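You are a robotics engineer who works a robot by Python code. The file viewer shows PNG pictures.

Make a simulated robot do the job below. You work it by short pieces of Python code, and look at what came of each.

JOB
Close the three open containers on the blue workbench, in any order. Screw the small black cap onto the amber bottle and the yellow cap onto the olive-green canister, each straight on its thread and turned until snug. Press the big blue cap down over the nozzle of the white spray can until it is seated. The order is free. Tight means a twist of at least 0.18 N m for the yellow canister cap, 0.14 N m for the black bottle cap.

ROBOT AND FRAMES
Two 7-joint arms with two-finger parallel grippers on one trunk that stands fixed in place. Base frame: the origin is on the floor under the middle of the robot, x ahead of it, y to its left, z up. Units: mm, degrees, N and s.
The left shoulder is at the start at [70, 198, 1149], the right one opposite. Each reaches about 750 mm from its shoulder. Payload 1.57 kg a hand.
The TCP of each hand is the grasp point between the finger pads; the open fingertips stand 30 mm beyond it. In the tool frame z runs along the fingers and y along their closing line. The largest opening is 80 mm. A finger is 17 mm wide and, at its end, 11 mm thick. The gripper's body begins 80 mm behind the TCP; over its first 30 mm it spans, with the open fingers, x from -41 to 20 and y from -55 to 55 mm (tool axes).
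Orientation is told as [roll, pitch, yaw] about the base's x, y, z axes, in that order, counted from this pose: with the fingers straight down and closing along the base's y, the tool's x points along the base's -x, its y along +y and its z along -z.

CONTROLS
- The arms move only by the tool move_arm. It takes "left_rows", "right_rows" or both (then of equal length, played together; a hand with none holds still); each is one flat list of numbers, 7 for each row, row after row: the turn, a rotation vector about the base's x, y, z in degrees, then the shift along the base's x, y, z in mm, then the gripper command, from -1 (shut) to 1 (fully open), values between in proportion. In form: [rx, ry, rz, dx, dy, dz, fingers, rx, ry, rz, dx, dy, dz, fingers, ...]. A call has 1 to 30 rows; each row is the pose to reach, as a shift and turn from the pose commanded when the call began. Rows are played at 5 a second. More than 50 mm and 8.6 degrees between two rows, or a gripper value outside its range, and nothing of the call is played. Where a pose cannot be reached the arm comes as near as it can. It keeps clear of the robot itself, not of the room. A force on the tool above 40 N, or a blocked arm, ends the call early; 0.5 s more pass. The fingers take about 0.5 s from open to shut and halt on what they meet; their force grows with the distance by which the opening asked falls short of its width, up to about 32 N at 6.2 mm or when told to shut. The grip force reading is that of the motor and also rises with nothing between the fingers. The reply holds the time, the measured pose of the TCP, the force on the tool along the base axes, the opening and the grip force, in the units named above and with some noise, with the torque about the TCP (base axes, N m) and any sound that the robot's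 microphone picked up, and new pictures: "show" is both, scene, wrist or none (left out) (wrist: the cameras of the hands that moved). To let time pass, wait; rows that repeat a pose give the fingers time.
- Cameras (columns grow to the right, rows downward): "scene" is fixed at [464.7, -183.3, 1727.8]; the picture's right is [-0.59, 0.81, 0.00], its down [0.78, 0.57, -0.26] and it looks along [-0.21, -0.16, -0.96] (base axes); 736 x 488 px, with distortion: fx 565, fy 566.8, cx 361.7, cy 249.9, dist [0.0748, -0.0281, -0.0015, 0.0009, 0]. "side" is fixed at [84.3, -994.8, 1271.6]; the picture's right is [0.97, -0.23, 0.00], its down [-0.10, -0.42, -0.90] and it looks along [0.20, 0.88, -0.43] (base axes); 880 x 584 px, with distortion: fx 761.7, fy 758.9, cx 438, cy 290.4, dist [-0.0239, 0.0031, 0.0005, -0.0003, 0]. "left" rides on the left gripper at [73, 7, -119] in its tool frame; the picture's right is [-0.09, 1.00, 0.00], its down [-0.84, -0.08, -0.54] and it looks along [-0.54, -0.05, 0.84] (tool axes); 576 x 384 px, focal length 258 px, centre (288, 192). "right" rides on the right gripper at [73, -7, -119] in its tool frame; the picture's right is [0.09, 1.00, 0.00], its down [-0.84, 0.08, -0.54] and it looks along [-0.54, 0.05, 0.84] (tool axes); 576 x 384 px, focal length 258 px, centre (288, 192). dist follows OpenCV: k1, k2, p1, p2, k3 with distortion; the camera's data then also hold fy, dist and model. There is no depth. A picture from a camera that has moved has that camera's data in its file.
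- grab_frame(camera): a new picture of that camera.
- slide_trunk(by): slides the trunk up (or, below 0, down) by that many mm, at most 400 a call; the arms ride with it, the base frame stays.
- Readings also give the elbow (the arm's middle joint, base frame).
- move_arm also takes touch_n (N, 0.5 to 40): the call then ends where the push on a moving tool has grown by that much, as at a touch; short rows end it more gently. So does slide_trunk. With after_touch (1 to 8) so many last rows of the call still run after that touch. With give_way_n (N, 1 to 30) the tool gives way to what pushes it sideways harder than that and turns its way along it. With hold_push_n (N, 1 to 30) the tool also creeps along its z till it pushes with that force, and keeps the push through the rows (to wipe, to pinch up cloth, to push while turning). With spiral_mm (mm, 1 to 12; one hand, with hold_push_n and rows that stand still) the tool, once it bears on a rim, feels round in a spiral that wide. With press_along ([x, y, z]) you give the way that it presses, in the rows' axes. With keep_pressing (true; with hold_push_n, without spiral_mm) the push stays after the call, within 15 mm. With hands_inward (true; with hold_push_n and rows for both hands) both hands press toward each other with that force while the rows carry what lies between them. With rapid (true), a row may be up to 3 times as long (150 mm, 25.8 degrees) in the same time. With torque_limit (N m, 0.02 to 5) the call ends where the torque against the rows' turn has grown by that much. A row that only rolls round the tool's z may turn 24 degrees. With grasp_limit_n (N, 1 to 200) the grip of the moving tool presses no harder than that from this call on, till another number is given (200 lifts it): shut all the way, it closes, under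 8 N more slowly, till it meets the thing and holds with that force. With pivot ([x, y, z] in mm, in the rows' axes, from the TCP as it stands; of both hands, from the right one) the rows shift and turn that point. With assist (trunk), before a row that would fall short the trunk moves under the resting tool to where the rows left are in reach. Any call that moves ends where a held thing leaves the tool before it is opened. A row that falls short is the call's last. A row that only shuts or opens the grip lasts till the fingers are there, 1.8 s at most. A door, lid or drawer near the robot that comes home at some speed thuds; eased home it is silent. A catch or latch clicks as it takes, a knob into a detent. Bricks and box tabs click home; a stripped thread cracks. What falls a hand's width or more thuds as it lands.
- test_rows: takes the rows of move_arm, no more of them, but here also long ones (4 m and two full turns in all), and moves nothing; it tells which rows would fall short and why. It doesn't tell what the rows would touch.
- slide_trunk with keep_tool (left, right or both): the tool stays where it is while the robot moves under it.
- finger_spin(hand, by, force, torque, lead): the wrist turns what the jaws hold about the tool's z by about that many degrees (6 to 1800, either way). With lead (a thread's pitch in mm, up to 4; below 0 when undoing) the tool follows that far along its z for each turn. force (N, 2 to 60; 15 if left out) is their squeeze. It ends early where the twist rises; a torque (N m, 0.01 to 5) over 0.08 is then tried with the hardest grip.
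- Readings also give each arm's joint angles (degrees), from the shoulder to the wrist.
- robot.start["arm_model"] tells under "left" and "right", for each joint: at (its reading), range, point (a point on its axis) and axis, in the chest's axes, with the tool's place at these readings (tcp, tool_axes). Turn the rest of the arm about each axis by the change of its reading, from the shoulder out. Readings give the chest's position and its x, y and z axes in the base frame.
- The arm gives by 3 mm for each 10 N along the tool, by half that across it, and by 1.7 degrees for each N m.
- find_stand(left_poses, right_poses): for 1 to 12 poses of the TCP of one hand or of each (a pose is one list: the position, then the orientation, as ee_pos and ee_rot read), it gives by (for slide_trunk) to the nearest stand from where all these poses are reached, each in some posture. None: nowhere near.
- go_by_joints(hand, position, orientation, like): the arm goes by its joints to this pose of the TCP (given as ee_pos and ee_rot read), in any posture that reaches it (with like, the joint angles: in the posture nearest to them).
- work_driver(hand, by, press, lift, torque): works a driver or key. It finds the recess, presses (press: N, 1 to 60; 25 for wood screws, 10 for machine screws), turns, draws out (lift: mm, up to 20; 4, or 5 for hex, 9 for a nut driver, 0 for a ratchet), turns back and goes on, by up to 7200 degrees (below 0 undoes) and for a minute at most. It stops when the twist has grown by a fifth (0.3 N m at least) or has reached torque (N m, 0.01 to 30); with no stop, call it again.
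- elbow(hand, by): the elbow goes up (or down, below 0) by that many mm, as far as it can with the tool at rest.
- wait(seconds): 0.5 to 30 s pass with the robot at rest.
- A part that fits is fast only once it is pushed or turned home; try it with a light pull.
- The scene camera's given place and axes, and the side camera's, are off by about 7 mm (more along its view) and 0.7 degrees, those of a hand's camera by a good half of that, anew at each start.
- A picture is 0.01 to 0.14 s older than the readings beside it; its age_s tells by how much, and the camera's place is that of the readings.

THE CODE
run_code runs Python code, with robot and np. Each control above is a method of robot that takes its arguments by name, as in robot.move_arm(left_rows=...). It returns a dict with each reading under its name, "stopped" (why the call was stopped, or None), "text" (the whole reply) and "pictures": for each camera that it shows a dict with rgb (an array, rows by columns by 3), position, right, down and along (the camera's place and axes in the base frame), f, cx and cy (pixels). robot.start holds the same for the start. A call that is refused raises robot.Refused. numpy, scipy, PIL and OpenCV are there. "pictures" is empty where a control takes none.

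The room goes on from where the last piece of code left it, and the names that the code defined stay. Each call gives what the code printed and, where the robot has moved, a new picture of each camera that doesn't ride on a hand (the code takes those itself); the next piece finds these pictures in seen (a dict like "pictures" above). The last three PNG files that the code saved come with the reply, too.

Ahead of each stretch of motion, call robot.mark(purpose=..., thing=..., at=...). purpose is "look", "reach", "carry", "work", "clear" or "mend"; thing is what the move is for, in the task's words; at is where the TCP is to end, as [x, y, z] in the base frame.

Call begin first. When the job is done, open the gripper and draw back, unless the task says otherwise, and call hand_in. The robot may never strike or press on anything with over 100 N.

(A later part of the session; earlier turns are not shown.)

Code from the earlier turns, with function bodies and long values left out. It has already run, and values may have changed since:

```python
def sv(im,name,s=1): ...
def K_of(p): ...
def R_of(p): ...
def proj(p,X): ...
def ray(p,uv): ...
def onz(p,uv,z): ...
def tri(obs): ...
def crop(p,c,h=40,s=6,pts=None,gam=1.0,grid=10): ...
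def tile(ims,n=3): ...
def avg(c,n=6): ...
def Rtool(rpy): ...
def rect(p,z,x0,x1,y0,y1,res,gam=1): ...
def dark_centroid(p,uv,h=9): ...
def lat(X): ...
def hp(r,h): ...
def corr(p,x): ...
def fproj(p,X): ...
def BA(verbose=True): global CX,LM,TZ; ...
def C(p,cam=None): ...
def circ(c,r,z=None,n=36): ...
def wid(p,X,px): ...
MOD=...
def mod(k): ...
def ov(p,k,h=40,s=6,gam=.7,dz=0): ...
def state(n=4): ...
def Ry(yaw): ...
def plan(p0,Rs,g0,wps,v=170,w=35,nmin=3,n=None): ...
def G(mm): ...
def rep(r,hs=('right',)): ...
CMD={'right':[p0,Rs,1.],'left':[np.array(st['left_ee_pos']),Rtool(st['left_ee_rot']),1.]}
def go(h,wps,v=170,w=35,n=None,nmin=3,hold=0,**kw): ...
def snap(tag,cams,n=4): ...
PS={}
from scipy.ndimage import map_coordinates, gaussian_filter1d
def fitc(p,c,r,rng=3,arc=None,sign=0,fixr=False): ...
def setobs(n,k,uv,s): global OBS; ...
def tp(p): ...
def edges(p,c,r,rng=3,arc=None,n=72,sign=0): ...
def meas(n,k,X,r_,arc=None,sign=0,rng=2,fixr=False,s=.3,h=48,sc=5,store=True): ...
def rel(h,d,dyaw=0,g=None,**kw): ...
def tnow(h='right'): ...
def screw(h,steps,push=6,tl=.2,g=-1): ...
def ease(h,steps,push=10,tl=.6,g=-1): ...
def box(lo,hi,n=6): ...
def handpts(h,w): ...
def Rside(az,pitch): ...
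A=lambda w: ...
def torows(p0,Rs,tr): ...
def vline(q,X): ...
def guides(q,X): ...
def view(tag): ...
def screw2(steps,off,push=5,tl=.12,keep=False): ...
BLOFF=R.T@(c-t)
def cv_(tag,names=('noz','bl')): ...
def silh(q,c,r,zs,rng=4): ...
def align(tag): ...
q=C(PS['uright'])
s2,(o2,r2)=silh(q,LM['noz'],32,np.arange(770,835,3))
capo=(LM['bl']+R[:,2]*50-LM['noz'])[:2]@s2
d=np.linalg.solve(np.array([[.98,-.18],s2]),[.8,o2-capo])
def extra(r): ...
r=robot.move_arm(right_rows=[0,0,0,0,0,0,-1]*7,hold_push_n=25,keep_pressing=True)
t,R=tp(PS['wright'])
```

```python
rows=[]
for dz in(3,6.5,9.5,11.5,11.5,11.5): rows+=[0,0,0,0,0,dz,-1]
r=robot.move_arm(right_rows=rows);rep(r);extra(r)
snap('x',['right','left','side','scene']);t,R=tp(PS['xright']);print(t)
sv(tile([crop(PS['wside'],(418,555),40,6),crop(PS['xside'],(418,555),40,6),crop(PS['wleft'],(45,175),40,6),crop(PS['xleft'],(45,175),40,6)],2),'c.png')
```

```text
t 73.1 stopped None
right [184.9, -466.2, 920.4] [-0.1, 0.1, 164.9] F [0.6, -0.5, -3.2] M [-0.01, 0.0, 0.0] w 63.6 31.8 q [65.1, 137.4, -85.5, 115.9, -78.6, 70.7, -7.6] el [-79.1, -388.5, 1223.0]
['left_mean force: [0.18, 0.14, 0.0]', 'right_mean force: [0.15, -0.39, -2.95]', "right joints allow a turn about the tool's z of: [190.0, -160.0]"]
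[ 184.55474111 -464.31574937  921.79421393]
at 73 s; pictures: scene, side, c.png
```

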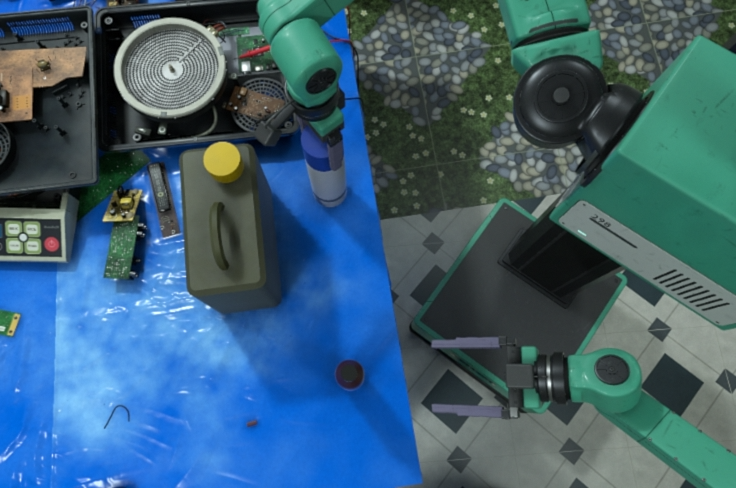

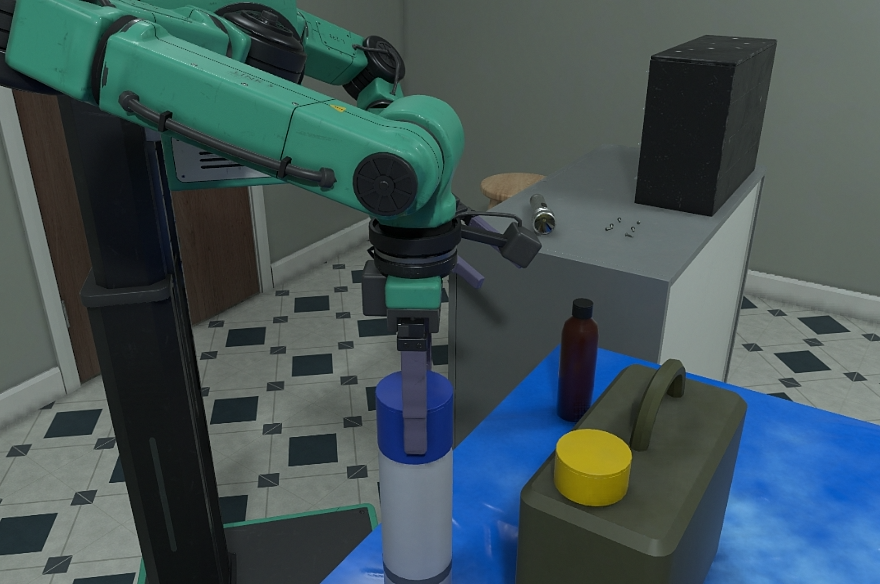

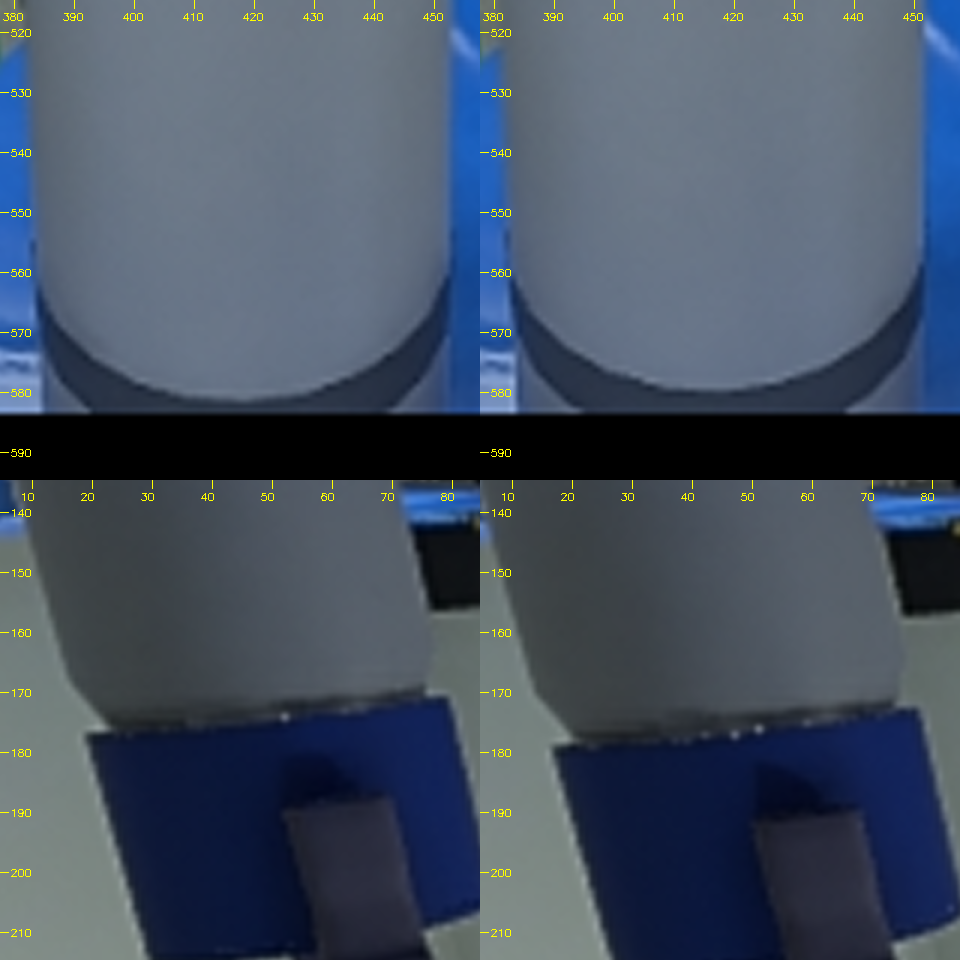

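```python
r=robot.move_arm(right_rows=[0,0,0,0,0,-1.6,-1, 0,0,0,0,0,-3.2,-1]);rep(r);extra(r)
if r['right_ft_force'][2]>-1.5:
    robot.mark(purpose='clear',thing='big blue cap',at=[205,-425,1050])
    r=robot.move_arm(right_rows=[0,0,0,0,0,0,1]);rep(r);extra(r)
    t,R=tnow();CMD['right']=[t,R,1.]
    r=go('right',[(t+[0,0,55],R,1),([205,-425,1050],R,1)],v=130);extra(r)
snap('y',['right','left','side','scene']);sv(PS['yleft']['rgb'][::-1,::-1],'a.png',2)
sv(tile([crop(PS['yside'],(417,440),80,4,gam=.8),crop(PS['yside'],(592,465),64,5,gam=.8),crop(PS['yside'],(582,325),40,8,gam=.7)]),'c.png')
```

```text
t 73.8 stopped None
right [184.7, -465.2, 920.5] [0.0, 0.0, 164.9] F [-0.6, 1.0, 4.0] M [-0.01, 0.08, 0.0] w 63.6 31.9 q [64.8, 136.9, -85.7, 115.8, -78.8, 70.4, -7.1] el [-76.0, -389.2, 1219.6]
["right joints allow a turn about the tool's z of: [200.0, -160.0]"]
t 74.8 stopped None
right [186.1, -465.8, 920.2] [-0.1, -0.1, 164.8] F [-0.5, 0.0, -0.9] M [0.01, 0.02, -0.04] w 79.9 0.2 q [64.8, 136.8, -85.5, 115.6, -78.7, 70.6, -7.2] el [-76.0, -389.2, 1219.6]
['left_mean force: [0.08, 0.12, -0.3]', 'right_mean force: [-0.04, 0.39, -0.29]', "right joints allow a turn about the tool's z of: [200.0, -160.0]"]
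t 76.8 stopped None
right [207.8, -425.3, 1049.1] [0.0, -0.1, 164.8] F [-0.2, 0.0, 0.1] M [-0.02, -0.02, -0.01] w 79.9 0.0 q [65.9, 137.0, -59.1, 117.5, -68.2, 93.8, 1.1] el [-78.0, -386.7, 1231.4]
["right joints allow a turn about the tool's z of: [170.0, -170.0]"]
at 77 s; pictures: scene, side, a.png, c.png
```

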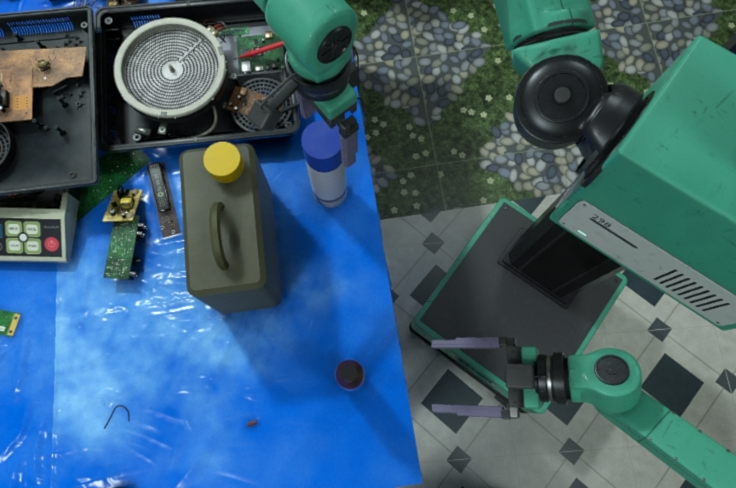

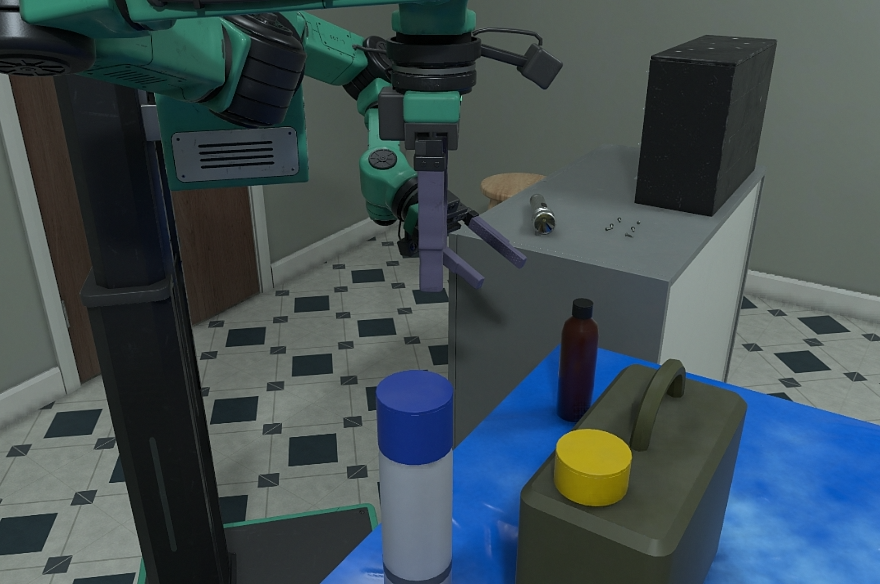

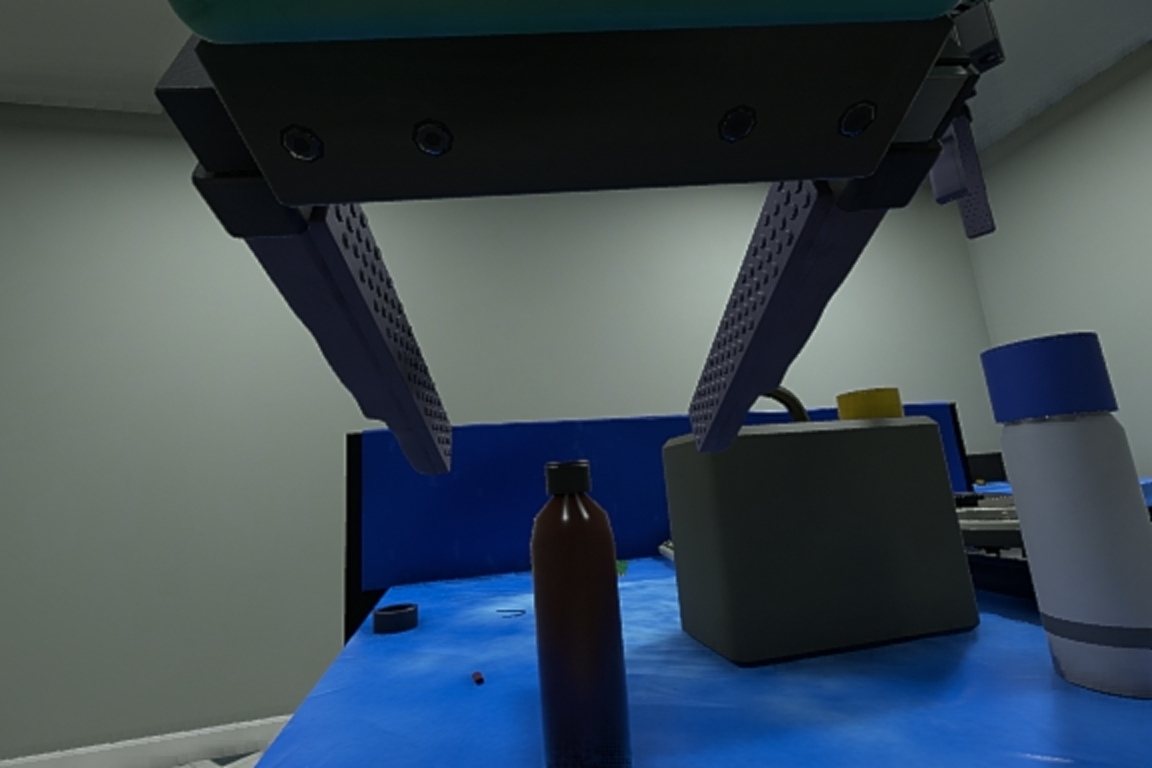

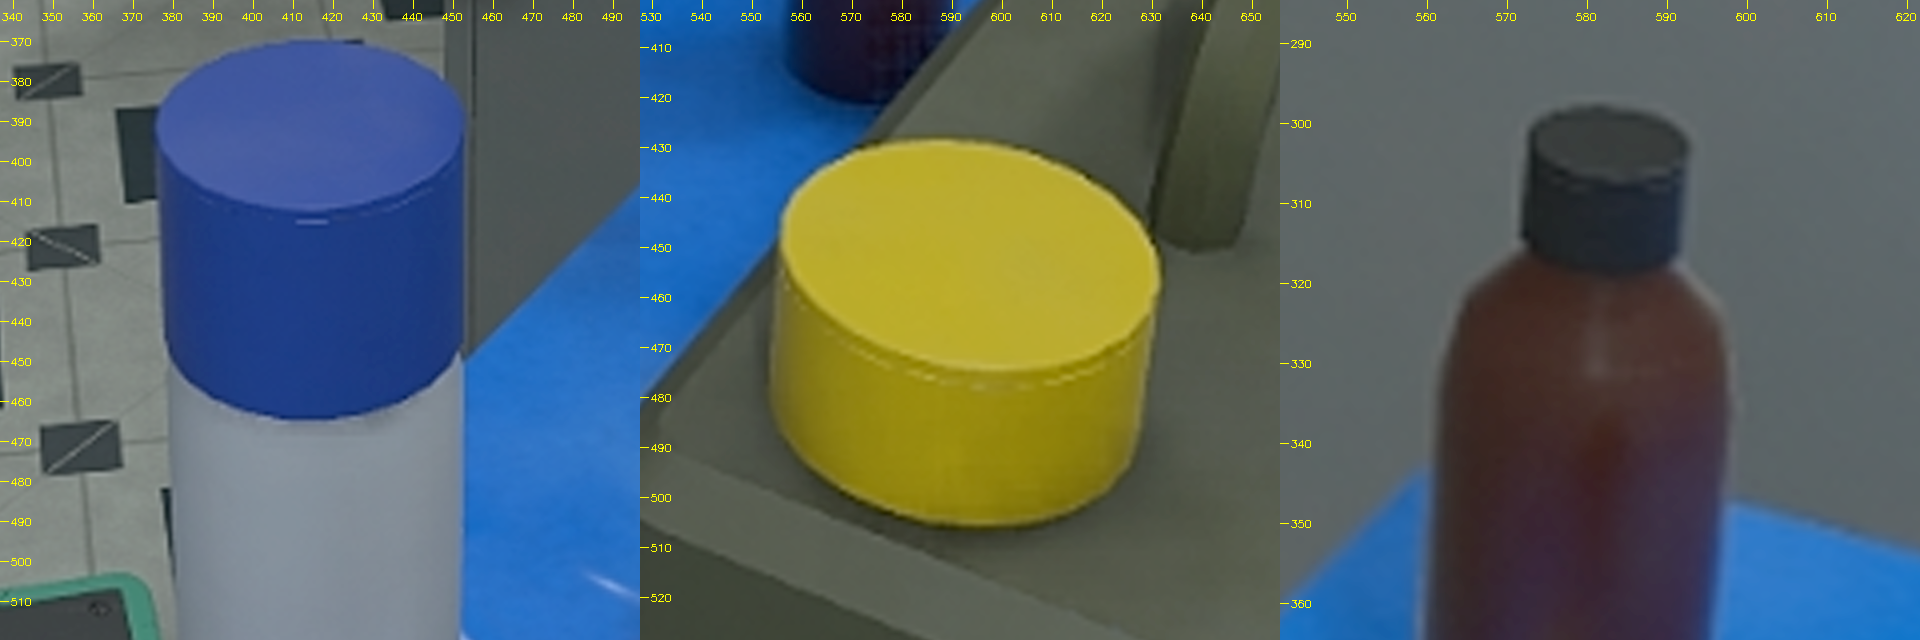

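Request:
hand_in()

```text
Handed in.
```

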